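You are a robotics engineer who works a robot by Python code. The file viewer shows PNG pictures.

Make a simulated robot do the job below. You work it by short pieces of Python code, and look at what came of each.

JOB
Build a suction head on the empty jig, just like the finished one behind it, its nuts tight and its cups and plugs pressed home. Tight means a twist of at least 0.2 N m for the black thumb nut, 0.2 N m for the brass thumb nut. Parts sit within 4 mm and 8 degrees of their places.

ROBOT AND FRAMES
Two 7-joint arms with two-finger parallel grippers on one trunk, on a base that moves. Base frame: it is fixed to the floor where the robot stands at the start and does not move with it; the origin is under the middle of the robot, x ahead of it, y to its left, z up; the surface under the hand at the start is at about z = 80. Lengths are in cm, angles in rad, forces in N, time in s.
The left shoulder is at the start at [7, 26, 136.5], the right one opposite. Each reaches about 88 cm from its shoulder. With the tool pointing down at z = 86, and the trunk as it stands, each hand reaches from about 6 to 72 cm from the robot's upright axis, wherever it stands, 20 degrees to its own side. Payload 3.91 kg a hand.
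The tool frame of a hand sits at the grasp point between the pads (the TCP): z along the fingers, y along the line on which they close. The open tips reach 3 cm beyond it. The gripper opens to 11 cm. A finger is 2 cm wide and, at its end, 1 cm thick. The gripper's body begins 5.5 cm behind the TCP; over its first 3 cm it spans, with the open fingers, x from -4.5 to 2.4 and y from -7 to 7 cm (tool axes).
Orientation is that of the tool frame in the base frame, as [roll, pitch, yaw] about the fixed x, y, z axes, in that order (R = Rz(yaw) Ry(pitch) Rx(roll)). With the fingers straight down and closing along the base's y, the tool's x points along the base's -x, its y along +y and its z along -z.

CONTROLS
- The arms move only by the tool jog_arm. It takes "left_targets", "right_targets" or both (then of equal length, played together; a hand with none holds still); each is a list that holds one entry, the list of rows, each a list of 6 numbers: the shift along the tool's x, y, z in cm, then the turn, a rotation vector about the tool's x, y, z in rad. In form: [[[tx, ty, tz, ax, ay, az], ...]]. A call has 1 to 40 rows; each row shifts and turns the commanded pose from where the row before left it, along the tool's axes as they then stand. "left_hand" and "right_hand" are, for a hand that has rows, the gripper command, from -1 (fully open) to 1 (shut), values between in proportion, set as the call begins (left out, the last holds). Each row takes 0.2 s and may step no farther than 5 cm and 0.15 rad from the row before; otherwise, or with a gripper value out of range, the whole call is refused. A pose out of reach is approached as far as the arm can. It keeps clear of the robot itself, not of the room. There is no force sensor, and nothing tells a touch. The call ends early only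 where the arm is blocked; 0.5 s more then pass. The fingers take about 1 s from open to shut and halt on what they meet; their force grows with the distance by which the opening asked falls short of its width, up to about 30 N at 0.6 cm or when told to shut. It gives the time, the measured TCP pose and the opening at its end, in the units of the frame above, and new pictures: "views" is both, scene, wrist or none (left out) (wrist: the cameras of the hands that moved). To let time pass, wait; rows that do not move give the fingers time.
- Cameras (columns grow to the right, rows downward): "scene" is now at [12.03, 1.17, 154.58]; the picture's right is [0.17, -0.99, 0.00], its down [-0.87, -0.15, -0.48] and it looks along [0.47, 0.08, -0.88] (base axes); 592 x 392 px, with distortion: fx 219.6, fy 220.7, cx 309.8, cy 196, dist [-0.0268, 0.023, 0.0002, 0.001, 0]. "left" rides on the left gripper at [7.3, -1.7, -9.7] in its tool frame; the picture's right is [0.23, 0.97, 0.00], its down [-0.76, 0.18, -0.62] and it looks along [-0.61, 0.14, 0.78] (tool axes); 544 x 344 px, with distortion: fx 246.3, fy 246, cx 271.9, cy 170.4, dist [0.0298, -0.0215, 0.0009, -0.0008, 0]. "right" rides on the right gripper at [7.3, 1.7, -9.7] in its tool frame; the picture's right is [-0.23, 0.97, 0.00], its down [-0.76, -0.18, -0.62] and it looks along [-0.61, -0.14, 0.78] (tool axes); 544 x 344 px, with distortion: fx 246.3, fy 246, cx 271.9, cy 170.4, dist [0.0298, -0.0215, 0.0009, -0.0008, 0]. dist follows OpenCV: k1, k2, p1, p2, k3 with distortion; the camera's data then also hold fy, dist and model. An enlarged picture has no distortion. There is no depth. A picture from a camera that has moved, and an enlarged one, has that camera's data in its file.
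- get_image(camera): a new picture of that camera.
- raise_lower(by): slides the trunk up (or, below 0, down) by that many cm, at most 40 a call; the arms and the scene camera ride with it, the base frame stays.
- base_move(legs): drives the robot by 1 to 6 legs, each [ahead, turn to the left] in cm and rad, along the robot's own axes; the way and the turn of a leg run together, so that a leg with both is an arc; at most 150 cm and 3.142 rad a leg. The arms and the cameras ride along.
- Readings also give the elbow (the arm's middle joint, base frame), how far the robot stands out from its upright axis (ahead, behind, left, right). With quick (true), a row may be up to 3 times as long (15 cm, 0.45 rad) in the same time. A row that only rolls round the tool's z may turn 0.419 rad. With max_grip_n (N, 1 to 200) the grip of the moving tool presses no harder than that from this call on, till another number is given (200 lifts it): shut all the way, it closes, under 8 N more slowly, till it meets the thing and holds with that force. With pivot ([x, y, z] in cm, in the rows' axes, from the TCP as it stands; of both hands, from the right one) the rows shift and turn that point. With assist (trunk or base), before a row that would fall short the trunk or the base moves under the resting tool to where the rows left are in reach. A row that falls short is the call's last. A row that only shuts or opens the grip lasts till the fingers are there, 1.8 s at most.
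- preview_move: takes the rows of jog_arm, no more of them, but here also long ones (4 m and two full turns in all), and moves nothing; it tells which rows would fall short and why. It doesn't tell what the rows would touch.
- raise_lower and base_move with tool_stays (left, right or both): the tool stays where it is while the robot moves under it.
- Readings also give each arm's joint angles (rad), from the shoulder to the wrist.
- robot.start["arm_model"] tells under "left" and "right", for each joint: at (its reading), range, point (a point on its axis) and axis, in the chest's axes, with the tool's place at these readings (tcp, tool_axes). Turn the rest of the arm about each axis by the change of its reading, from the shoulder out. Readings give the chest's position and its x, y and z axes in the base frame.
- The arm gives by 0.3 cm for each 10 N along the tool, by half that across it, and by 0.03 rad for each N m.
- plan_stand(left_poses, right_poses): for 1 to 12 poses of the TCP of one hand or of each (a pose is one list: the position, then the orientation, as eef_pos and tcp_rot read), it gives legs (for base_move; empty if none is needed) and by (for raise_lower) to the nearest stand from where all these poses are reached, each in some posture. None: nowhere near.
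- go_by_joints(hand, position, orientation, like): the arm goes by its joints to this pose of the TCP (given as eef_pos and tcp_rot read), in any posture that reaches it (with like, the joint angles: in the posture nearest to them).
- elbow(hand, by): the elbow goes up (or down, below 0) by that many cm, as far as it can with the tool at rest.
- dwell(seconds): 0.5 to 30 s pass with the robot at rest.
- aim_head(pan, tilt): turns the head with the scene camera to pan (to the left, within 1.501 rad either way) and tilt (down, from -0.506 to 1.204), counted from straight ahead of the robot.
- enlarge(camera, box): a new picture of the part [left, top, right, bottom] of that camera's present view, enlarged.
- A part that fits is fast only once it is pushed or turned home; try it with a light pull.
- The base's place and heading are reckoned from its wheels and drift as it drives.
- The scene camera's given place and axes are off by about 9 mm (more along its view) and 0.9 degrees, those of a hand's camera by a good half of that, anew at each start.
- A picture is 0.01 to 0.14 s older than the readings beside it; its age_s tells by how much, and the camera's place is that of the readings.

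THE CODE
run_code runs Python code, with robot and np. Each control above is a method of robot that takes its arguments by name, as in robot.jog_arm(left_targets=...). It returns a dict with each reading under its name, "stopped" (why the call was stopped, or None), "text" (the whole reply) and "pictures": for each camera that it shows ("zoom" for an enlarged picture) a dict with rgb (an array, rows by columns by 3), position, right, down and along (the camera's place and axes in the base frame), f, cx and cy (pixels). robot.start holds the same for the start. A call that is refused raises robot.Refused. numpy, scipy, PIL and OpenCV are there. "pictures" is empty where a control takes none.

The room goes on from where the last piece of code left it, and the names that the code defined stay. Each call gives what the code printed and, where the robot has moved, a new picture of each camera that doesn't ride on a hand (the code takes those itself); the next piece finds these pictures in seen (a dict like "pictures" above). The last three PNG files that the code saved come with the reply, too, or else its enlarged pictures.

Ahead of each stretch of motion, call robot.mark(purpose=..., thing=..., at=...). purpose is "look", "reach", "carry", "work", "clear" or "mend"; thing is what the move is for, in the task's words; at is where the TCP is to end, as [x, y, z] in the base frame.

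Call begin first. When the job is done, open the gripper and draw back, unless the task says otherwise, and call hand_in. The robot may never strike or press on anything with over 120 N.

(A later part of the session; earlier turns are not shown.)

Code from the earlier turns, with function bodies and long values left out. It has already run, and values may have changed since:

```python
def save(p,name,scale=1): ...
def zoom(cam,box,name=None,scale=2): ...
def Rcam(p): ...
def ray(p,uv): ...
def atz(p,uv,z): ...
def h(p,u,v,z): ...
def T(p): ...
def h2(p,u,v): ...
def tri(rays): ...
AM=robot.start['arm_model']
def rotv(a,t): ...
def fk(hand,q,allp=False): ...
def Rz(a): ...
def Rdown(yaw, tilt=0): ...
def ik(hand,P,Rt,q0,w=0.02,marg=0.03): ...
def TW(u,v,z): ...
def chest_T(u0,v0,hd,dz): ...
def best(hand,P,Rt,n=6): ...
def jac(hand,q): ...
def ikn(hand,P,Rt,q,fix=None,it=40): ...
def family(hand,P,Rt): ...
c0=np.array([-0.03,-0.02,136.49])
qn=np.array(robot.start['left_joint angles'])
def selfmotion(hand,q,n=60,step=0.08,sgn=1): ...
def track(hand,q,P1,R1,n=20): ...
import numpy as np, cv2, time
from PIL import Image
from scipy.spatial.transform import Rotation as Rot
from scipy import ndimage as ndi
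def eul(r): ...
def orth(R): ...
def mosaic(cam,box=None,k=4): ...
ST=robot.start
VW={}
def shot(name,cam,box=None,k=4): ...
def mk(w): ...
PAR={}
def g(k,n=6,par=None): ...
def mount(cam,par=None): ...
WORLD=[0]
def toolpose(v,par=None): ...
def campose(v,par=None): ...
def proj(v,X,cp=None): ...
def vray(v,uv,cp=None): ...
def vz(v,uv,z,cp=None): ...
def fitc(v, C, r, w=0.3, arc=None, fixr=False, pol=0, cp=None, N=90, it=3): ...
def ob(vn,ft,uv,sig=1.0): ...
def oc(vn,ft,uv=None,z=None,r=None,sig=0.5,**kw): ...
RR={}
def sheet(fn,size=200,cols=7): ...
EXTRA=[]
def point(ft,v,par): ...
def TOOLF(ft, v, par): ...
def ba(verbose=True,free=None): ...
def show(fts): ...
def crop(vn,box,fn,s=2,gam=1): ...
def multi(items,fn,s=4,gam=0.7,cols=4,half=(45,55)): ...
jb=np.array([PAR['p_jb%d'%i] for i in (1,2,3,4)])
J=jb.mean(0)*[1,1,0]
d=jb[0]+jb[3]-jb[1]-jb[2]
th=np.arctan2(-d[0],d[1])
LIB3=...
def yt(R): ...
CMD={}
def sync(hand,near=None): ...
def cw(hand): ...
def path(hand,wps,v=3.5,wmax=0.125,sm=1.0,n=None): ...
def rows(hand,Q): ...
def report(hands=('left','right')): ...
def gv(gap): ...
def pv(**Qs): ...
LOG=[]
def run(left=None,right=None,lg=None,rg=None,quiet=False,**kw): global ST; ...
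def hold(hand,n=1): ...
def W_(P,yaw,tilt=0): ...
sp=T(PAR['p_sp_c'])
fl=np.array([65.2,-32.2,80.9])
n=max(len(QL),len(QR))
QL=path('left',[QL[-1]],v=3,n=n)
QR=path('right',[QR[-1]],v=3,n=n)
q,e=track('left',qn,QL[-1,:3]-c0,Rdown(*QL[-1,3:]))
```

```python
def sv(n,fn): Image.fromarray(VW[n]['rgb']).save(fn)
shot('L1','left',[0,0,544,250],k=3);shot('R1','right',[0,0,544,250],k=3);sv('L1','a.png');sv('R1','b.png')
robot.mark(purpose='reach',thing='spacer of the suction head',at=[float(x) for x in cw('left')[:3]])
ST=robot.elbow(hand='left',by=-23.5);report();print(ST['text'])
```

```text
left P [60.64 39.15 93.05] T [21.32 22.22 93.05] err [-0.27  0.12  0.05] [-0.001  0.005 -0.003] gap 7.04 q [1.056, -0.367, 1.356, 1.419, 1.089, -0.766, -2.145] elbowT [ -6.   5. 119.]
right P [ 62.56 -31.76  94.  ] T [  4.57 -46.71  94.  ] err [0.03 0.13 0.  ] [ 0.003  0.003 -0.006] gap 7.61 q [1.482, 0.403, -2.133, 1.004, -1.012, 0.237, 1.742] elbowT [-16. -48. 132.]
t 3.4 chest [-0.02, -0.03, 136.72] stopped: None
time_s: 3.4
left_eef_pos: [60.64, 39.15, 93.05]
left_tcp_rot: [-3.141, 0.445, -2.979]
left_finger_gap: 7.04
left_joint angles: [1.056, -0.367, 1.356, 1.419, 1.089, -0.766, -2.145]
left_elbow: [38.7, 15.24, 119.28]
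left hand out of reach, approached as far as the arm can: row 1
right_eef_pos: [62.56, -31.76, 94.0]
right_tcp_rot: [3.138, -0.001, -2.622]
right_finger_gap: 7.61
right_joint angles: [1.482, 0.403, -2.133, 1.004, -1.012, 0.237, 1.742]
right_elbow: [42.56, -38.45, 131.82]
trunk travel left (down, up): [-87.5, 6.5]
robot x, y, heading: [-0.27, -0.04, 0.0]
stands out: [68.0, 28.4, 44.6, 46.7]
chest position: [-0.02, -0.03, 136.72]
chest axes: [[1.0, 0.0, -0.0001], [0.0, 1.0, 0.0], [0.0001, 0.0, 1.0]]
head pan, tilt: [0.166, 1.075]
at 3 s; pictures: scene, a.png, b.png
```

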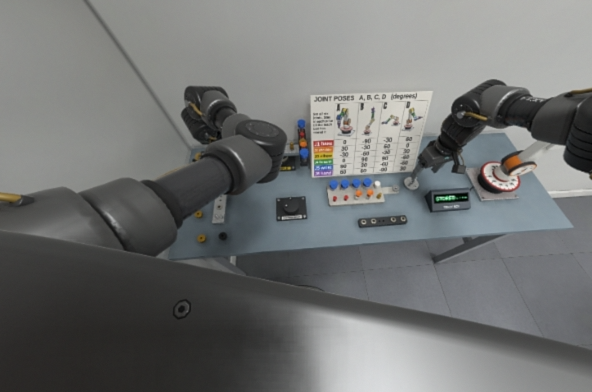

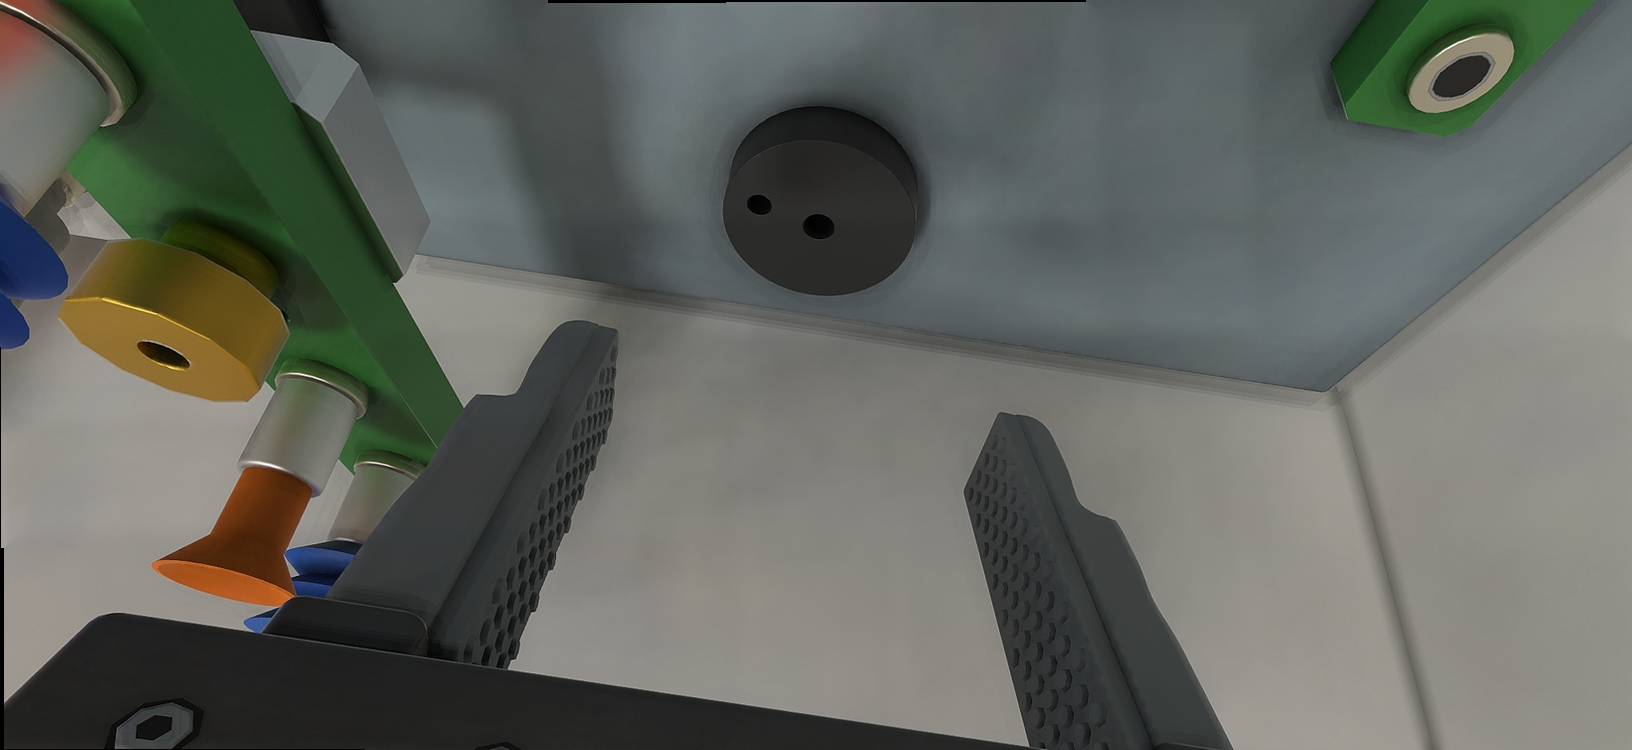

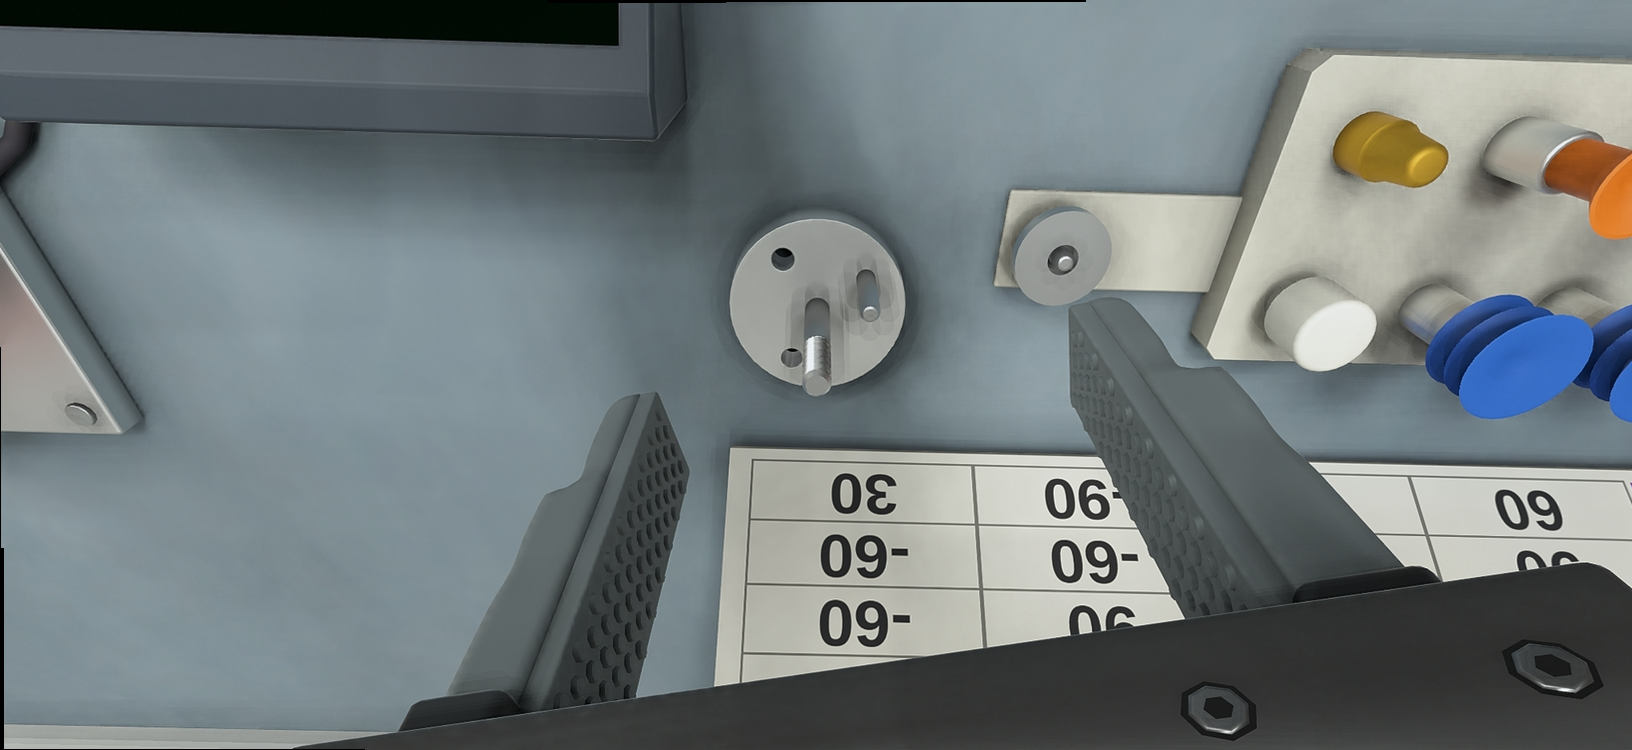

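```python
for ft in ['sp_c','sp_d','g1']: oc('L1',ft,sig=1 if ft=='g1' else .5)
for ft in ['f_h1','f_h2','wash','white','B4']: oc('R1',ft,w=.2,sig=1 if ft in('wash','white') else .5)
oc('R1','f_rim',(817,302),80.9,2.8,w=.08,arc=[(50,350)]);oc('R0','f_rim',(535,324),80.9,2.8,w=.08);oc('S0','f_rim',(1421,438),80.9,2.8,w=.08)
oc('L1','sp_rim',(820,220),81.2,2.6,w=.08);oc('L0','sp_rim',(807,423),81.2,2.6,w=.08);oc('S0','sp_rim',(364,259),81.2,2.6,w=.08)
sheet('a.png');ba();show(['sp_c','sp_d','sp_rim','f_h1','f_h2','f_rim','wash'])
q=np.array(ST['left_joint angles']);c1=np.array(ST['chest position'])
for u,z,tl in [(21.5,93,.45),(24,88.5,.45),(23,90,.45)]:
    q1,e=track('left',q,TW(u,22,z)-c1,Rdown(th-0.1,tl));print(u,z,q1,e)
    sm=selfmotion('left',q1,56,sgn=-1)
    for qq in sm[::7]: print('   ',qq.round(2),T(c1+fk('left',qq,True)[2][3]).round(0))
    for s in np.linspace(0,1,5):
        P,R=fk('left',q+(sm[35]-q)*s);print('      tip',T(c1+P+3*R[:,2]).round(1),R[:,2].round(2))
```

```text
L1 sp_c [65.88 40.11 81.22] r 0.459 q 0.16
L1 sp_d [65.91 38.29 81.22] r 0.349 q 0.15
L1 g1 [55.51 50.55 81.89] r 0.842 q 0.11
R1 f_h1 [ 67.16 -32.21  80.86] r 0.354 q 0.13
R1 f_h2 [ 64.06 -33.37  80.83] r 0.346 q 0.14
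R1 wash [ 61.37 -25.46  81.69] r 1.404 q 0.11
R1 white [ 60.61 -17.8   83.71] r 1.093 q 0.25
R1 B4 [ 59.5  -13.71  85.43] r 1.553 q 0.14
R1 f_rim [ 65.25 -31.89  80.9 ] r 2.804 q 0.13
R0 f_rim [ 65.26 -32.09  80.9 ] r 2.791 q 0.11
S0 f_rim [ 65.23 -32.09  80.9 ] r 2.796 q 0.18
L1 sp_rim [65.9  40.11 81.2 ] r 2.811 q 0.21
L0 sp_rim [65.82 40.04 81.2 ] r 2.792 q 0.23
S0 sp_rim [65.82 40.05 81.2 ] r 2.792 q 0.26
BA cost 38.1, obs 138, par 121
g_screw [ 2.2985  4.578   2.5123 -6.3277] [0.0364 0.0183 0.0104 0.0605]
g_tip [0.9524 2.9714 0.0254] [0.0107 0.0471 0.0176]
m_left [-0.2637  0.329   0.627   0.0051  0.0005 -0.0037] [0.0382 0.0121 0.0645 0.0027 0.0012 0.0008]
m_right [-0.2623 -0.927   0.2295  0.0037 -0.0033 -0.0066] [0.0383 0.0111 0.0641 0.0025 0.0012 0.0008]
m_scene [ 0.4746  0.4066  1.433   0.0083  0.0127 -0.0222] [0.1357 0.1962 0.1066 0.0027 0.0017 0.0014]
sp_c [65.74 40.05 81.34] T [26.47 21.75 81.34] sd [0.11 0.05 0.12] r [0.432 0.451 0.455]
sp_d [65.76 38.25 81.35] T [26.02 20.   81.35] sd [0.11 0.04 0.11] r [0.329 0.342 0.347]
sp_rim [65.72 40.04 81.35] T [26.45 21.74 81.35] sd [0.11 0.05 0.12] r [2.784 2.781 2.788]
f_h1 [ 67.03 -32.26  81.12] T [  8.75 -48.37  81.12] sd [0.07 0.04 0.11] r [0.31  0.346 0.351]
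f_h2 [ 63.95 -33.41  81.11] T [  5.48 -48.67  81.11] sd [0.06 0.04 0.12] r [0.324 0.348 0.342]
f_rim [ 65.15 -31.94  81.12] T [  7.03 -47.56  81.12] sd [0.06 0.04 0.11] r [2.779 2.772 2.787]
wash [ 61.32 -25.54  81.84] T [  5.   -40.39  81.84] sd [0.06 0.04 0.11] r [1.387 1.409 1.395]
21.5 93 [ 1.0539 -0.3697  1.3602  1.4119  1.0681 -0.7619 -2.1247] 8.315190360129912e-05
    [ 1.02 -0.37  1.3   1.41  1.09 -0.79 -2.09] [ -6.   5. 118.]
    [ 0.82 -0.31  0.91  1.39  1.18 -0.99 -1.84] [ -9.   7. 113.]
    [ 0.65 -0.2   0.55  1.39  1.17 -1.21 -1.53] [-12.  12. 109.]
    [ 0.52 -0.08  0.32  1.43  0.98 -1.36 -1.14] [-14.  16. 105.]
    [ 0.44 -0.01  0.24  1.49  0.64 -1.43 -0.73] [-16.  19. 104.]
    [ 0.39  0.03  0.26  1.52  0.24 -1.46 -0.35] [-17.  21. 103.]
    [ 0.38  0.07  0.3   1.52 -0.17 -1.46  0.03] [-17.  23. 103.]
    [ 0.39  0.13  0.32  1.49 -0.58 -1.44  0.41] [-16.  25. 103.]
      tip [22.6 22.  90.5] [ 0.43  0.07 -0.9 ]
      tip [27.2 29.5 94.3] [ 0.56  0.21 -0.8 ]
      tip [29.6 30.5 97. ] [ 0.63  0.21 -0.74]
      tip [28.5 26.8 95.9] [ 0.6   0.13 -0.79]
      tip [22.8 21.9 90.3] [ 0.43  0.07 -0.9 ]
24 88.5 [ 1.0266 -0.3016  1.4231  1.1944  0.8668 -0.688  -1.9412] 8.597367421638933e-06
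    [ 1.   -0.3   1.37  1.19  0.88 -0.72 -1.9 ] [ -6.   7. 117.]
    [ 0.82 -0.27  0.99  1.19  0.89 -0.91 -1.59] [ -9.   9. 112.]
    [ 0.65 -0.19  0.66  1.21  0.79 -1.09 -1.23] [-11.  12. 108.]
    [ 0.53 -0.09  0.45  1.26  0.56 -1.22 -0.82] [-14.  16. 106.]
    [ 0.46  0.01  0.33  1.29  0.23 -1.28 -0.41] [-15.  20. 104.]
    [ 0.42  0.1   0.26  1.3  -0.12 -1.28  0.01] [-15.  23. 104.]
    [ 0.42  0.21  0.17  1.27 -0.46 -1.24  0.43] [-14.  27. 104.]
    [ 0.46  0.35 -0.01  1.23 -0.73 -1.14  0.84] [-13.  31. 106.]
      tip [22.6 22.  90.5] [ 0.43  0.07 -0.9 ]
      tip [29.2 30.  94.6] [ 0.57  0.24 -0.78]
      tip [32.9 30.5 97.1] [ 0.66  0.24 -0.71]
      tip [32.2 26.2 94.2] [ 0.63  0.13 -0.76]
      tip [25.3 21.9 85.8] [ 0.43  0.07 -0.9 ]
23 90 [ 1.0331 -0.3314  1.4016  1.2803  0.9322 -0.7218 -2.0023] 3.235833526955219e-06
    [ 1.   -0.33  1.35  1.28  0.94 -0.75 -1.96] [ -6.   6. 118.]
    [ 0.81 -0.29  0.96  1.27  0.98 -0.95 -1.67] [ -9.   8. 113.]
    [ 0.64 -0.2   0.63  1.29  0.9  -1.14 -1.32] [-12.  12. 108.]
    [ 0.52 -0.1   0.41  1.33  0.68 -1.27 -0.92] [-14.  16. 105.]
    [ 0.44 -0.01  0.32  1.37  0.34 -1.33 -0.5 ] [-16.  19. 104.]
    [ 0.4   0.07  0.28  1.39 -0.03 -1.35 -0.1 ] [-16.  22. 103.]
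    [ 0.4   0.16  0.24  1.37 -0.4  -1.33  0.31] [-16.  26. 104.]
    [ 0.42  0.28  0.13  1.32 -0.73 -1.25  0.72] [-14.  29. 105.]
      tip [22.6 22.  90.5] [ 0.43  0.07 -0.9 ]
      tip [28.5 29.8 94.4] [ 0.57  0.23 -0.79]
      tip [31.6 30.6 96.9] [ 0.65  0.23 -0.72]
      tip [30.7 26.4 94.6] [ 0.62  0.13 -0.77]
      tip [24.3 21.9 87.3] [ 0.43  0.07 -0.9 ]
at 3 s; pictures: a.png
```

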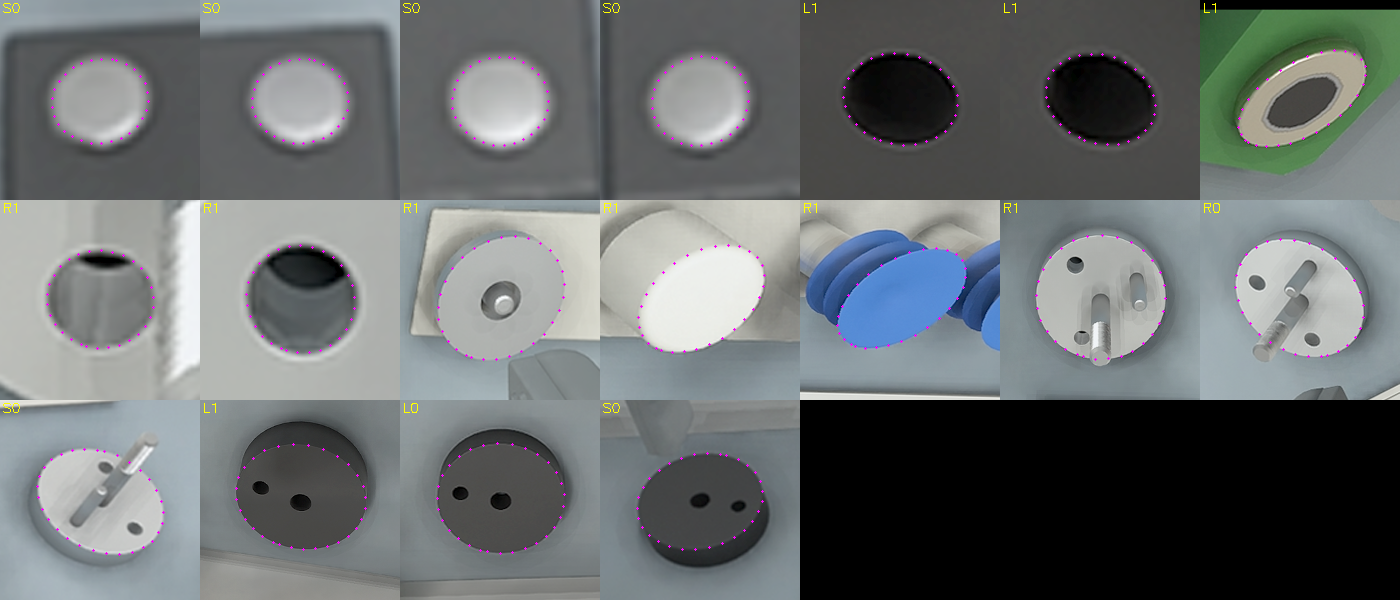

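```python
Q=path('left',[W_(TW(23.8,21.9,88.5),th-0.1,0.45)],v=2.5)
robot.mark(purpose='reach',thing='spacer of the suction head',at=[float(x) for x in Q[-1,:3]])
run(left=Q)
ST=robot.elbow(hand='left',by=-13);report();print(ST['text'][:400])
```

```text
left P [63.03 39.62 88.67] T [23.75 22.04 88.67] err [-0.09  0.13  0.17] [-0.004  0.004 -0.003] gap 7.04 q [1.021, -0.305, 1.405, 1.21, 0.887, -0.702, -1.95] elbowT [ -5.   7. 118.]
t 4.7 chest [-0.03, -0.07, 136.71] stopped: None
left P [62.94 39.72 88.6 ] T [23.69 22.16 88.6 ] err [-0.18  0.23  0.1 ] [ 0.003  0.001 -0.002] gap 7.04 q [0.52, -0.086, 0.428, 1.281, 0.564, -1.236, -0.819] elbowT [-14.  16. 105.]
right P [ 62.55 -31.72  94.01] T [  4.57 -46.67  94.01] err [0.02 0.17 0.01] [ 0.002  0.002 -0.006] gap 7.61 q [1.484, 0.405, -2.133, 1.007, -1.014, 0.237, 1.744] elbowT [-17. -48. 132.]
t 6.5 chest [-0.06, 0.07, 136.51] stopped: None
time_s: 6.5
left_eef_pos: [62.94, 39.72, 88.6]
left_tcp_rot: [3.138, 0.45, -2.98]
left_finger_gap: 7.04
left_joint angles: [0.52, -0.086, 0.428, 1.281, 0.564, -1.236, -0.819]
left_elbow: [28.62, 24.1, 104.84]
right_eef_pos: [62.55, -31.72, 94.01]
right_tcp_rot: [3.139, -0.001, -2.622]
right_finger_gap: 7.61
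right_joint angles: [1.484, 0.405, -2.133, 1.007, -1.014, 0.237, 1.744]
right_elbow: [42.41
at 6 s; pictures: scene
```

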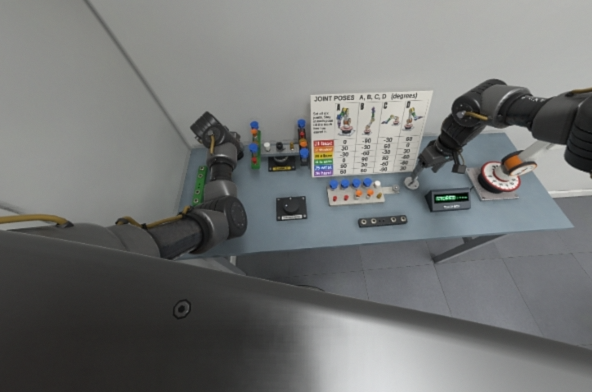

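```python
def fam2(hand,P,Rt,q0,n=45):
    rg=np.array(AM[hand]['range']);q,e=ikn(hand,P,Rt,q0,it=100)
    if e>0.05: return []
    qs=selfmotion(hand,q,n,0.1,-1)[::-1]+[q]+selfmotion(hand,q,n,0.1,1)
    return [x for x in qs if np.all(x[:6]>rg[:6,0]+.05) and np.all(x[:6]<rg[:6,1]-.05)]
for hd in [th-0.04,th+0.02]:
  for dz in [0,6.4]:
    c,Rc=chest_T(-44,0.1,hd,dz);print('stand',hd,dz)
    for hand,k,(u,v,z,yaw),q0 in [('left','jigR',(0,-9,92.5,0),[.4,-.3,-.8,1.3,.4,-1.8,.4]),('left','jigRup',(0,-9,97,0),[.4,-.3,-.8,1.3,.4,-1.8,.4]),('left','jigup',(0,0,95,0),[.4,-.1,-.8,1.5,.4,-1.8,.4]),('right','Lf',(7.4,9,94,np.pi),[1.6,-.3,-2,1,-1.1,.3,0]),('right','Lfup',(7.4,9,99,np.pi),[1.6,-.3,-2,1,-1.1,.3,0]),('right','Ln',(-7.4,9,94,np.pi),[1.6,-.3,-2,1.5,-1.1,.1,0]),('right','jig',(0,0,86,2.8),[1.5,-.1,-2,1.5,-1.1,.1,0]),('right','wash',(5,-40,83.8,1.57),[1.4,.6,-2,1.3,-1.1,.1,0])]:
        F=fam2(hand,Rc.T@(TW(u,v,z)-c),Rc.T@Rdown(th+yaw),q0)
        print('  ',hand,k,len(F),*([F[0].round(2),F[-1].round(2)] if F else []))
```

```text
stand 0.22541911259739303 0
   left jigR 14 [ 0.48 -0.25 -0.98  1.38  0.77 -1.95  0.28] [ 0.34 -0.34 -0.56  1.43 -0.26 -1.91  0.93]
   left jigRup 0
   left jigup 0
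   right Lf 0
   right Lfup 0
   right Ln 5 [ 1.42 -0.35 -2.01  1.5  -1.17 -0.11  0.24] [ 1.26 -0.3  -1.8   1.44 -1.4  -0.27  0.14]
   right jig 17 [ 1.48 -0.3  -2.51  1.4  -0.66  0.06  0.5 ] [ 1.01 -0.05 -1.54  1.2  -1.41 -0.54 -0.07]
   right wash 30 [ 1.43  0.59 -2.46  1.38 -0.6   0.04  0.83] [ 0.37  0.06  0.52  1.32 -0.93 -1.73 -1.2 ]
stand 0.22541911259739303 6.4
   left jigR 37 [ 0.41 -0.34 -0.89  1.14  0.96 -1.71  0.01] [ 1.05 -0.22 -1.62  0.99 -1.33 -0.46  2.78]
   left jigRup 22 [ 0.53 -0.29 -1.1   1.21  1.21 -1.95 -0.06] [ 0.33 -0.35 -0.51  1.38 -0.42 -1.86  1.05]
   left jigup 25 [ 0.42 -0.06 -0.98  1.5   0.97 -1.95  0.05] [ 0.23 -0.34 -0.15  1.51 -0.93 -1.94  1.16]
   right Lf 0
   right Lfup 0
   right Ln 7 [ 1.26 -0.35 -2.06  1.32 -1.13 -0.2   0.09] [ 1.05 -0.28 -1.72  1.24 -1.4  -0.47 -0.09]
   right jig 51 [ 1.28 -0.29 -2.48  1.16 -0.71  0.03  0.33] [ 0.26 -0.21 -0.65  1.23  0.21 -1.57 -2.38]
   right wash 54 [ 1.27  0.5  -2.47  1.16 -0.5   0.1   0.81] [ 0.3   0.08  0.26  1.2  -0.   -1.51 -1.88]
stand 0.28541911259739305 0
   left jigR 15 [ 0.54 -0.32 -1.08  1.23  1.05 -1.95  0.05] [ 0.37 -0.35 -0.69  1.38 -0.04 -1.88  0.78]
   left jigRup 0
   left jigup 0
   right Lf 11 [ 1.47 -0.34 -2.16  0.99 -1.04  0.22 -0.13] [ 1.24 -0.29 -1.57  0.77 -1.41 -0.29 -0.51]
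   right Lfup 11 [ 1.65 -0.35 -2.25  1.15 -0.93  0.34  0.03] [ 1.39 -0.27 -1.69  0.95 -1.41 -0.11 -0.33]
   right Ln 8 [ 1.53 -0.34 -2.16  1.59 -1.   -0.05  0.38] [ 1.26 -0.23 -1.79  1.51 -1.41 -0.29  0.2 ]
   right jig 16 [ 1.49 -0.24 -2.51  1.46 -0.65  0.01  0.53] [ 1.03  0.02 -1.59  1.3  -1.38 -0.51  0.03]
   right wash 24 [ 1.43  0.68 -2.47  1.44 -0.58  0.01  0.84] [ 0.63  0.72 -0.75  1.24 -1.41 -0.64  0.2 ]
stand 0.28541911259739305 6.4
   left jigR 26 [ 0.38 -0.35 -0.82  1.17  0.49 -1.69  0.37] [ 1.12 -0.32 -1.8   0.92 -1.24 -0.29  2.79]
   left jigRup 16 [ 0.5  -0.35 -1.03  1.18  1.04 -1.87  0.01] [ 0.36 -0.35 -0.66  1.33 -0.13 -1.83  0.84]
   left jigup 26 [ 0.46 -0.12 -1.05  1.41  1.1  -1.95 -0.08] [ 0.26 -0.34 -0.24  1.45 -0.87 -1.91  1.15]
   right Lf 20 [ 1.03 -0.35 -1.22  0.47 -1.28 -0.68 -0.93] [ 0.61 -0.35 -0.44  0.89 -0.69 -1.58 -1.88]
   right Lfup 12 [ 1.42 -0.35 -2.13  0.92 -1.07  0.18 -0.19] [ 1.18 -0.3  -1.46  0.7  -1.41 -0.41 -0.6 ]
   right Ln 9 [ 1.36 -0.35 -2.21  1.43 -0.98 -0.12  0.25] [ 1.08 -0.22 -1.76  1.32 -1.38 -0.44 -0.  ]
   right jig 51 [ 1.29 -0.22 -2.47  1.24 -0.7  -0.02  0.37] [ 0.24 -0.16 -0.6   1.3   0.1  -1.59 -2.27]
   right wash 54 [ 1.27  0.59 -2.48  1.22 -0.48  0.06  0.82] [ 0.25  0.1   0.36  1.25 -0.15 -1.53 -1.77]
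at 6 s; pictures: none, as the robot has not moved
```

```python
robot.mark(purpose='reach',thing='jig and parts of the suction head',at=[float(x) for x in cw('right')[:3]])
ST=robot.base_move(legs=[[3.6,0.29]],tool_stays='both');STAND=1;report();print(ST['text'])
```

```text
left P [63.16 39.61 88.66] T [23.87 22.   88.66] err [0.04 0.12 0.16] [-0.001  0.002  0.005] gap 7.04 q [0.588, -0.232, 0.223, 1.1, 0.548, -1.14, -0.777] elbowT [-14.  18. 108.]
right P [ 62.6  -31.74  94.03] T [  4.61 -46.7   94.03] err [0.07 0.15 0.03] [-0.003 -0.003  0.   ] gap 7.61 q [1.504, 0.927, -2.098, 1.518, -0.99, -0.014, 1.901] elbowT [-13. -55. 133.]
t 9.5 chest [3.22, 0.31, 136.65] stopped: None
time_s: 9.5
left_eef_pos: [63.16, 39.61, 88.66]
left_tcp_rot: [-3.141, 0.448, -2.971]
left_finger_gap: 7.04
left_joint angles: [0.588, -0.232, 0.223, 1.1, 0.548, -1.14, -0.777]
left_elbow: [27.59, 25.43, 107.52]
right_eef_pos: [62.6, -31.74, 94.03]
right_tcp_rot: [-3.137, 0.001, -2.616]
right_finger_gap: 7.61
right_joint angles: [1.504, 0.927, -2.098, 1.518, -0.99, -0.014, 1.901]
right_elbow: [47.43, -44.57, 133.42]
trunk travel left (down, up): [-87.7, 6.3]
robot x, y, heading: [3.01, 0.7, 0.256]
stands out: [70.4, 28.4, 32.8, 62.6]
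chest position: [3.22, 0.31, 136.65]
chest axes: [[0.9675, 0.2527, 0.0001], [-0.2527, 0.9675, 0.0004], [0.0, -0.0004, 1.0]]
head pan, tilt: [0.166, 1.075]
cut short: leg 1
at 9 s; pictures: scene
```

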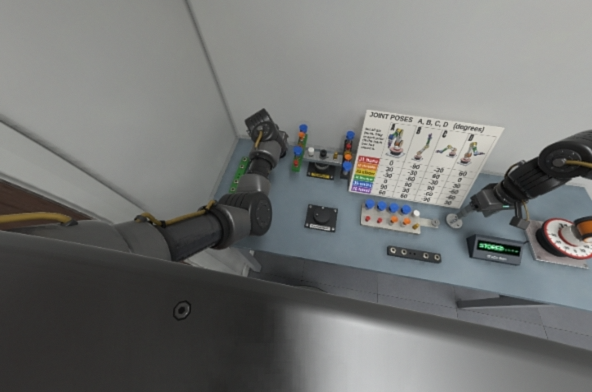

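```python
WORLD[0]=1;PAR['s_0']=np.zeros(3)
shot('L2','left',[130,0,410,170],k=4);shot('R2','right',[180,20,544,170],k=4);shot('S1','scene',[220,110,490,275],k=6)
sv('L2','a.png');sv('R2','b.png');sv('S1','c.png')
```

```text
at 9 s; pictures: a.png, b.png, c.png
```

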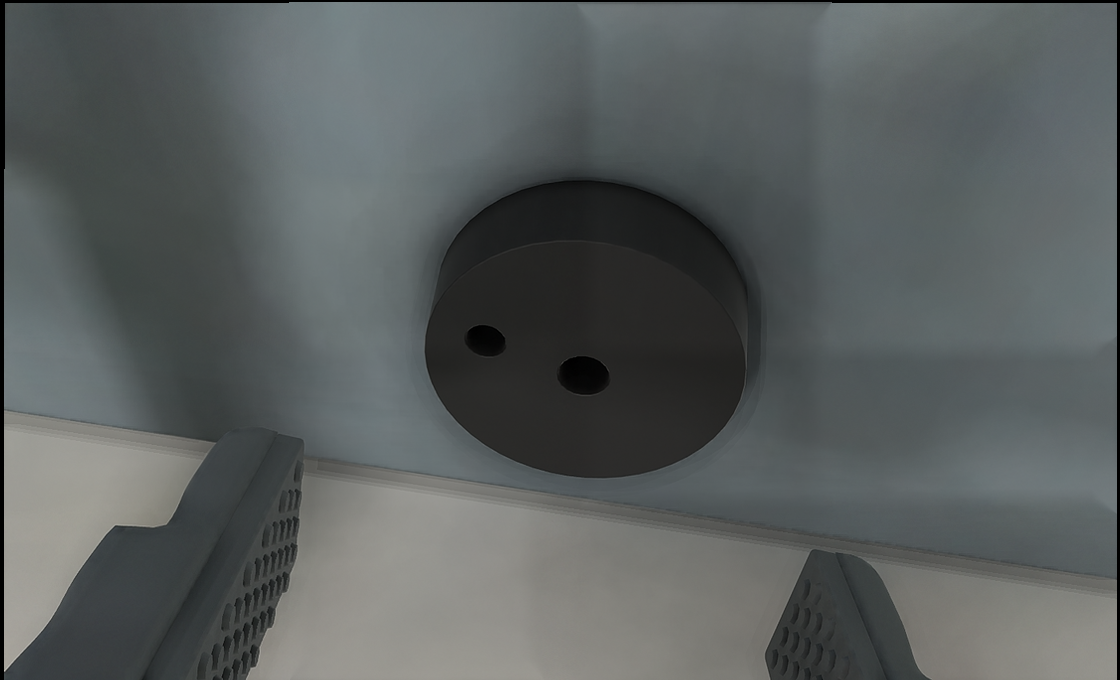

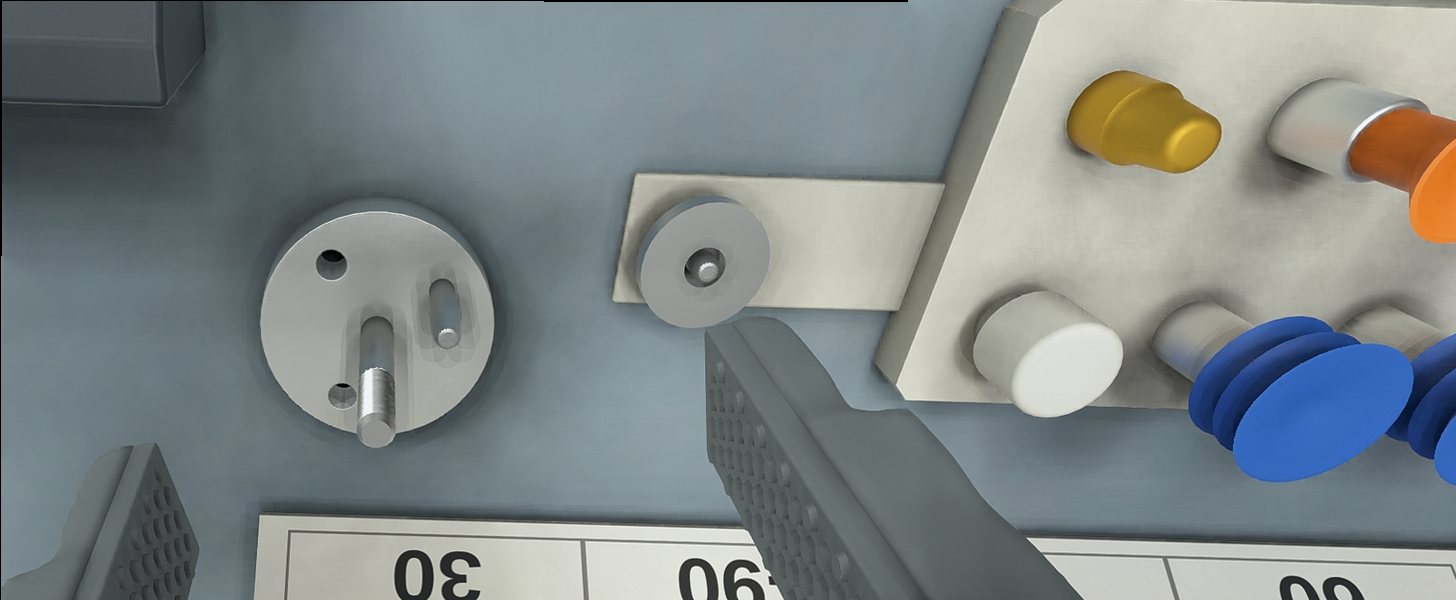

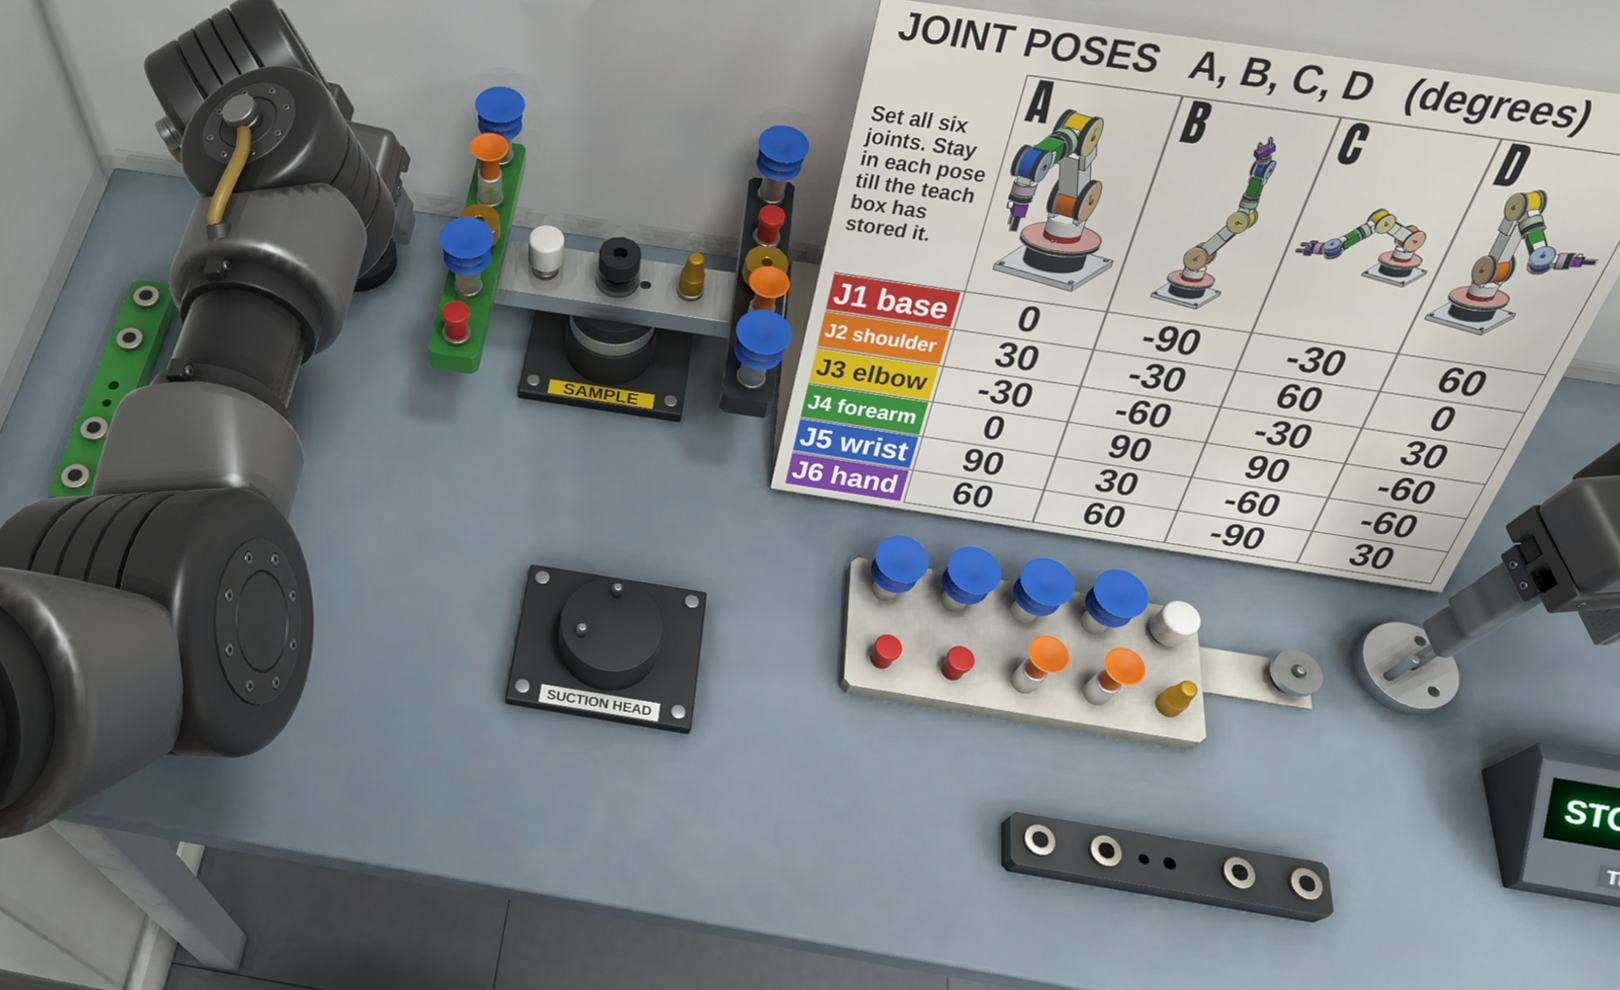

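```python
import io,contextlib
def quiet(): return contextlib.redirect_stdout(io.StringIO())
for ft in ['sp_c','sp_d']: oc('L2',ft,w=.5,sig=.7)
oc('L2','sp_rim',w=.1,sig=.7)
for ft in ['f_h1','f_h2']: oc('R2',ft,w=.6,sig=.7)
for ft in ['f_rim','wash','white','B4']: oc('R2',ft,w=.12,sig=1.2 if ft in('wash','white') else .7)
for ft,uv in dict(g1=(145,296),g2=(128,338),g_c=(113,385),g_d=(106,402),sbolt=(670,401),sred=(455,313),sor=(488,147),jb1=(542,577),jb2=(692,601),jb3=(678,711),jb4=(522,685),B3=(1046,580),B4=(1119,591),white=(1180,617),wash=(1298,671),f_h2=(1434,691),f_h1=(1417,641)).items(): oc('S1',ft,uv,w=.25,sig=1 if ft in('g1','g2','sbolt','white','wash','sred') or ft[0]=='j' else .5)
for ft,a,b,z,rad,w in [('jtop',(694,565),(611,624),83.4,3.0,.08),('B1',(953,438),(901,556),85.4,1.55,.15),('B2',(1021,434),(972,568),85.4,1.55,.15),('O1',(1103,497),(1048,654),85,1.15,.15),('O2',(1172,493),(1124,665),85,1.15,.15),('Rd1',(959,527),(887,647),82.8,.78,.2),('Rd2',(1027,522),(959,659),82.8,.78,.2),('k1',(1132,669),(1039,839),81.8,.45,.3),('k2',(1192,665),(1106,850),81.8,.45,.3),('k_d',(1227,664),(1143,858),81.5,.3,.3),('k_c',(1250,663),(1169,863),81.5,.35,.3),('k3',(1311,655),(1238,872),81.8,.45,.3),('k4',(1371,650),(1306,883),81.8,.45,.3)]:
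    oc('S0',ft,a,z,rad,w=w);oc('S1',ft,b,z,rad,w=w)
sheet('a.png',150,9)
def samez(*fts,s=.01): return lambda p: np.diff([p['p_'+f][2] for f in fts])/s
EXTRA[1:]=[samez('sp_c','sp_d','sp_rim'),samez('f_h1','f_h2','f_rim'),samez('jb1','jb2','jb3','jb4','sbolt'),samez('B1','B2','B3','B4'),samez('O1','O2'),samez('Rd1','Rd2'),samez('k1','k2','k3','k4'),samez('k_c','k_d','g_c','g_d'),samez('g1','g2')]
ba();show(list(RR))
```

```text
L2 sp_c [65.63 40.32 81.34] r 0.457 q 0.34
L2 sp_d [65.66 38.52 81.35] r 0.347 q 0.26
L2 sp_rim [65.61 40.31 81.35] r 2.780 q 0.24
R2 f_h1 [ 67.1  -32.12  81.12] r 0.350 q 0.14
R2 f_h2 [ 64.03 -33.27  81.11] r 0.349 q 0.16
R2 f_rim [ 65.23 -31.8   81.12] r 2.777 q 0.16
R2 wash [ 61.37 -25.43  81.84] r 1.392 q 0.13
R2 white [ 60.58 -17.82  83.83] r 1.089 q 0.34
R2 B4 [ 59.46 -13.79  85.55] r 1.537 q 0.10
S1 g1 [55.3 50.6 82. ] r 0.845 q 0.23
S1 g2 [51.89 49.72 81.87] r 0.848 q 0.20
S1 g_c [48.43 48.78 81.48] r 0.328 q 0.12
S1 g_d [47.07 48.39 81.52] r 0.279 q 0.17
S1 sbolt [63.45 15.47 81.07] r 0.429 q 0.21
S1 sred [56.43 27.38 92.03] r 0.793 q 0.32
S1 sor [66.84 30.25 94.38] r 1.160 q 0.22
S1 jb1 [48.05 17.67 81.  ] r 0.424 q 0.16
S1 jb2 [50.49  8.79 81.  ] r 0.415 q 0.17
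S1 jb3 [43.56  6.88 81.  ] r 0.408 q 0.15
S1 jb4 [41.13 15.75 81.  ] r 0.415 q 0.15
S1 B3 [58.27 -9.63 85.55] r 1.548 q 0.20
S1 B4 [ 59.39 -13.68  85.55] r 1.543 q 0.18
S1 white [ 60.5  -17.74  83.83] r 1.066 q 0.15
S1 wash [ 61.27 -25.36  81.84] r 1.393 q 0.19
S1 f_h2 [ 63.91 -33.21  81.11] r 0.332 q 0.15
S1 f_h1 [ 66.98 -32.07  81.12] r 0.327 q 0.16
S0 jtop [46.08 12.19 83.4 ] r 2.957 q 0.33
S1 jtop [45.95 12.32 83.4 ] r 2.951 q 0.26
S0 B1 [56.25 -1.73 85.4 ] r 1.551 q 0.25
S1 B1 [56.15 -1.56 85.4 ] r 1.544 q 0.22
S0 B2 [57.36 -5.79 85.4 ] r 1.553 q 0.22
S1 B2 [57.26 -5.61 85.4 ] r 1.549 q 0.24
S0 O1 [ 54.28 -11.09  85.  ] r 1.135 q 0.33
S1 O1 [ 54.18 -10.95  85.  ] r 1.144 q 0.22
S0 O2 [ 55.38 -15.18  85.  ] r 1.137 q 0.29
S1 O2 [ 55.31 -15.04  85.  ] r 1.139 q 0.26
S0 Rd1 [51.94 -2.96 82.8 ] r 0.779 q 0.26
S1 Rd1 [51.85 -2.81 82.8 ] r 0.778 q 0.29
S0 Rd2 [53.06 -7.02 82.8 ] r 0.781 q 0.26
S1 Rd2 [52.96 -6.87 82.8 ] r 0.779 q 0.26
S0 k1 [ 44.96 -14.16  81.8 ] r 0.439 q 0.16
S1 k1 [ 44.91 -14.    81.8 ] r 0.448 q 0.14
S0 k2 [ 45.92 -17.63  81.8 ] r 0.441 q 0.16
S1 k2 [ 45.87 -17.48  81.8 ] r 0.440 q 0.14
S0 k_d [ 46.45 -19.72  81.5 ] r 0.275 q 0.22
S1 k_d [ 46.4  -19.55  81.5 ] r 0.277 q 0.15
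S0 k_c [ 46.82 -21.07  81.5 ] r 0.328 q 0.22
S1 k_c [ 46.79 -20.9   81.5 ] r 0.332 q 0.12
S0 k3 [ 47.85 -24.57  81.8 ] r 0.433 q 0.21
S1 k3 [ 47.81 -24.41  81.8 ] r 0.434 q 0.16
S0 k4 [ 48.82 -28.04  81.8 ] r 0.431 q 0.15
S1 k4 [ 48.79 -27.87  81.8 ] r 0.430 q 0.11
BA cost 46.0, obs 242, par 181
g_screw [ 2.3016  4.5811  2.5141 -6.3333] [0.034  0.0177 0.0101 0.0595]
g_tip [0.9532 2.9683 0.0274] [0.0107 0.0467 0.0175]
m_left [-0.2573  0.3267  0.6204  0.0049  0.0007 -0.0038] [0.035  0.0116 0.0631 0.0024 0.0012 0.0007]
m_right [-0.2547 -0.9254  0.224   0.0033 -0.0033 -0.0065] [0.0348 0.0105 0.0627 0.0021 0.0011 0.0007]
m_scene [ 0.4676  0.4267  1.3992  0.0087  0.0127 -0.0228] [0.1203 0.1659 0.0949 0.0022 0.0014 0.0011]
s_0 [-0.0217  0.0317  0.0027] [0.0413 0.0634 0.0008]
sp_c [65.6  40.27 81.36] T [26.39 22.   81.36] sd [0.1  0.05 0.09] r [0.432 0.451 0.455 0.456]
sp_d [65.63 38.48 81.36] T [25.96 20.26 81.36] sd [0.1  0.04 0.09] r [0.33  0.342 0.347 0.346]
g1 [55.31 50.67 81.96] T [19.2  34.74 81.96] sd [0.08 0.09 0.12] r [0.849 0.839 0.839 0.846]
g2 [51.86 49.71 81.95] T [15.62 34.71 81.95] sd [0.08 0.08 0.12] r [0.852 0.836 0.847]
g_c [48.41 48.78 81.52] T [12.04 34.72 81.52] sd [0.08 0.06 0.1 ] r [0.332 0.35  0.328]
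g_d [47.06 48.4  81.52] T [10.64 34.71 81.52] sd [0.08 0.06 0.1 ] r [0.28  0.301 0.279]
b_pf [49.63 40.1  81.95] T [10.94 26.02 81.95] sd [0.07 0.05 0.11] r [0.448 0.446]
sbolt [63.5  15.51 81.07] T [17.88 -1.35 81.07] sd [0.09 0.05 0.11] r [0.431 0.416 0.429]
sred [56.47 27.43 92.02] T [14.22 12.   92.02] sd [0.08 0.05 0.09] r [0.797 0.769 0.794]
sor [66.88 30.32 94.37] T [25.02 12.06 94.37] sd [0.09 0.04 0.08] r [1.154 1.151 1.161]
f_h1 [ 67.12 -32.08  81.09] T [  8.89 -48.21  81.09] sd [0.06 0.04 0.1 ] r [0.31  0.347 0.351 0.351 0.328]
f_h2 [ 64.04 -33.23  81.09] T [  5.61 -48.52  81.09] sd [0.06 0.04 0.1 ] r [0.324 0.348 0.343 0.35  0.332]
wash [ 61.38 -25.37  81.81] T [  5.11 -40.24  81.81] sd [0.05 0.05 0.09] r [1.388 1.411 1.397 1.396 1.395]
white [ 60.6  -17.73  83.81] T [  6.36 -32.66  83.81] sd [0.05 0.05 0.08] r [1.059 1.075 1.089 1.092 1.068]
B4 [ 59.49 -13.68  85.53] T [  6.35 -28.46  85.53] sd [0.05 0.05 0.07] r [1.536 1.548 1.545 1.542 1.545]
B3 [58.37 -9.63 85.53] T [  6.33 -24.26  85.53] sd [0.05 0.05 0.07] r [1.537 1.547 1.55 ]
jb1 [48.06 17.67 81.07] T [ 3.55  4.79 81.07] sd [0.09 0.06 0.11] r [0.422 0.424]
jb2 [50.51  8.8  81.07] T [ 3.58 -4.41 81.07] sd [0.09 0.06 0.11] r [0.426 0.415]
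jb3 [43.58  6.89 81.07] T [-3.61 -4.44 81.07] sd [0.08 0.06 0.11] r [0.41  0.408]
jb4 [41.13 15.75 81.07] T [-3.65  4.75 81.07] sd [0.08 0.07 0.11] r [0.415 0.415]
f_rim [ 65.24 -31.76  81.09] T [  7.16 -47.41  81.09] sd [0.06 0.04 0.1 ] r [2.783 2.776 2.789 2.783]
sp_rim [65.59 40.27 81.36] T [26.39 22.   81.36] sd [0.1  0.05 0.09] r [2.784 2.782 2.789 2.777]
jtop [45.77 12.27 83.9 ] T [-0.08  0.18 83.9 ] sd [0.34 0.11 0.72] r [2.937 2.932]
B1 [56.14 -1.54 85.53] T [  6.3  -15.87  85.53] sd [0.06 0.05 0.07] r [1.549 1.542]
B2 [57.26 -5.58 85.53] T [  6.32 -20.06  85.53] sd [0.05 0.05 0.07] r [1.55  1.547]
O1 [ 53.91 -10.81  85.6 ] T [  1.72 -24.23  85.6 ] sd [0.29 0.11 0.48] r [1.125 1.135]
O2 [ 55.03 -14.86  85.6 ] T [  1.73 -28.43  85.6 ] sd [0.3  0.13 0.48] r [1.127 1.13 ]
Rd1 [51.7  -2.76 83.19] T [  1.7  -15.88  83.19] sd [0.28 0.06 0.51] r [0.775 0.775]
Rd2 [52.82 -6.8  83.19] T [  1.72 -20.07  83.19] sd [0.29 0.09 0.51] r [0.777 0.775]
k1 [ 44.98 -14.01  81.8 ] T [ -7.74 -24.97  81.8 ] sd [0.17 0.1  0.38] r [0.439 0.448]
k2 [ 45.94 -17.48  81.8 ] T [ -7.72 -28.58  81.8 ] sd [0.18 0.12 0.38] r [0.441 0.44 ]
k_d [ 46.47 -19.56  81.52] T [ -7.76 -30.72  81.52] sd [0.07 0.07 0.1 ] r [0.275 0.277]
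k_c [ 46.85 -20.9   81.52] T [ -7.74 -32.12  81.52] sd [0.07 0.07 0.1 ] r [0.328 0.332]
k3 [ 47.89 -24.42  81.8 ] T [ -7.66 -35.78  81.8 ] sd [0.19 0.15 0.38] r [0.434 0.434]
k4 [ 48.87 -27.89  81.8 ] T [ -7.63 -39.38  81.8 ] sd [0.19 0.17 0.38] r [0.431 0.43 ]
at 9 s; pictures: a.png
```

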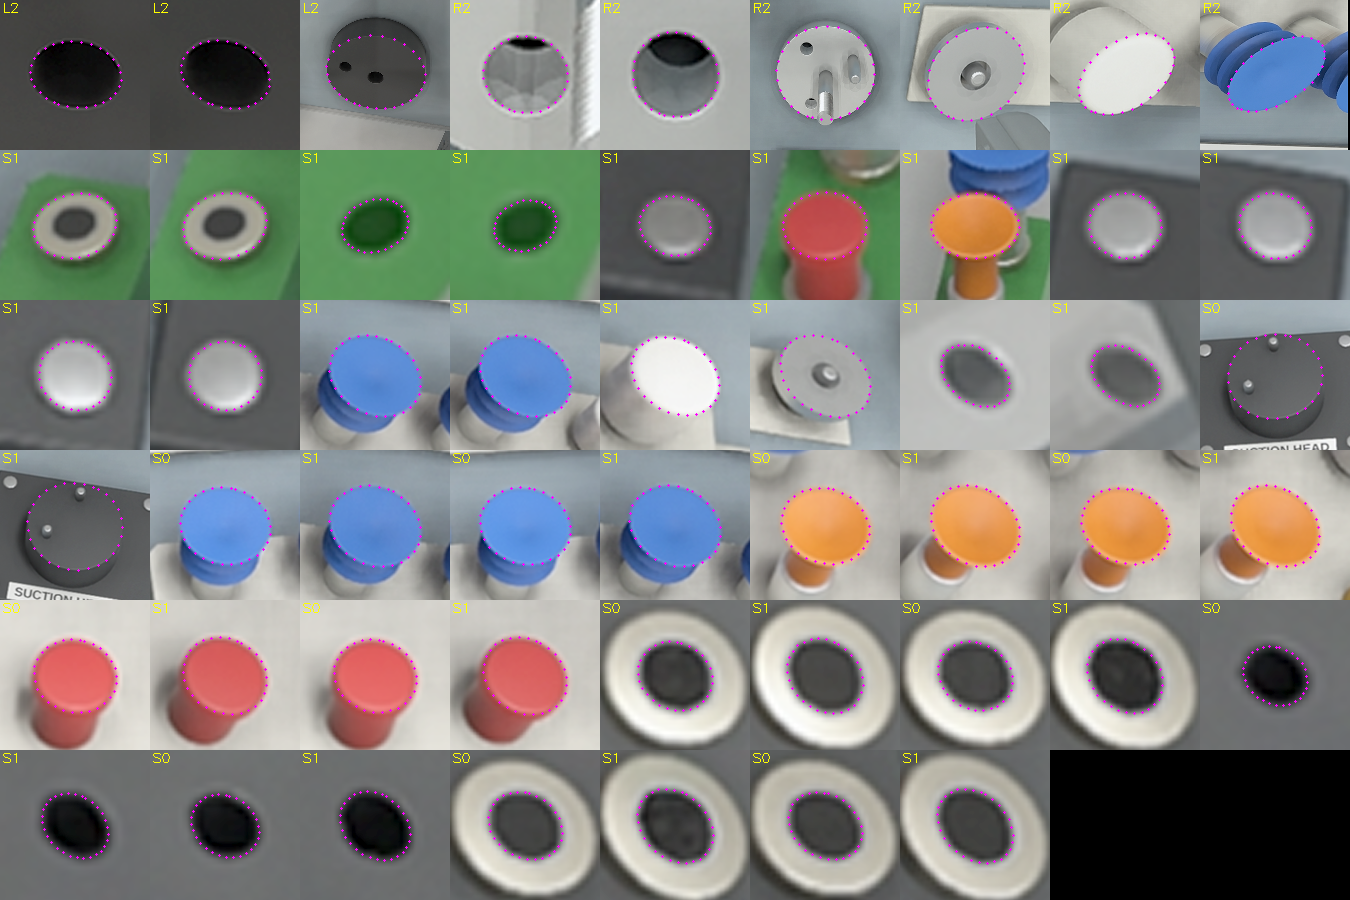

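```python
J=np.mean([PAR['p_jb%d'%i] for i in (1,2,3,4)],0)*[1,1,0]
jb=np.array([PAR['p_jb%d'%i] for i in (1,2,3,4)]);d=jb[0]+jb[3]-jb[1]-jb[2];th=np.arctan2(-d[0],d[1]);print(J,np.degrees(th))
U=np.array([np.cos(th),np.sin(th),0]); V=np.array([-np.sin(th),np.cos(th),0])
def onaxis(v,X,xy,cp=None):
    o=(cp or campose(v))[0];d=X-o;t=(np.array(xy[:2])-o[:2])@d[:2]/(d[:2]@d[:2]);p=o+t*d;return p[2],np.linalg.norm(p[:2]-xy[:2])
def toward(v,C,cp=None): o=(cp or campose(v))[0];return np.degrees(np.arctan2(o[1]-C[1],o[0]-C[0]))
def level(vn,C,z,r,half=60,w=.06,away=False,cp=None,**kw):
    v=VW[vn];a=toward(v,C,cp)+180*away;C2,r2,q=fitc(v,[C[0],C[1],z],r,w=w,arc=[(a-half,a+half)] if half<180 else None,fixr=half<180,cp=cp,**kw);zz=onaxis(v,C2,C,cp);print(vn,'level z %.2f lateral %.2f r %.3f q %.2f'%(*zz,r2,q));return zz[0]
for vn in ['L1','L2','S0']: level(vn,PAR['p_sp_rim'],80.1,2.784)
for vn in ['R0','R2','S0','S1']: level(vn,PAR['p_f_rim'],80.1,2.784)
for vn in ['S0','S1']: level(vn,J,83.8,2.94,half=180);level(vn,J,80.9,2.94)
sheet('a.png',200,6)
multi([('R0',(520,345)),('R1',(840,345)),('R2',(410,385)),('S0',(1435,422)),('S0',(680,555)),('S1',(600,610))],'b.png',s=5,half=(55,65),cols=3)
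```

```text
[45.8215 12.2774  0.    ] 15.43345921193679
L1 level z 80.02 lateral 0.00 r 2.784 q 0.08
L2 level z 80.04 lateral 0.01 r 2.784 q 0.13
S0 level z 80.03 lateral 0.00 r 2.784 q 0.24
R0 level z 79.97 lateral 0.00 r 2.784 q 0.10
R2 level z 80.12 lateral 0.01 r 2.784 q 0.36
S0 level z 79.93 lateral 0.00 r 2.784 q 0.21
S1 level z 79.81 lateral 0.14 r 2.784 q 0.62
S0 level z 83.82 lateral 0.01 r 2.943 q 0.34
S0 level z 80.79 lateral 0.01 r 2.940 q 0.24
S1 level z 83.79 lateral 0.01 r 2.936 q 0.24
S1 level z 80.76 lateral 0.01 r 2.940 q 0.30
at 9 s; pictures: a.png, b.png
```

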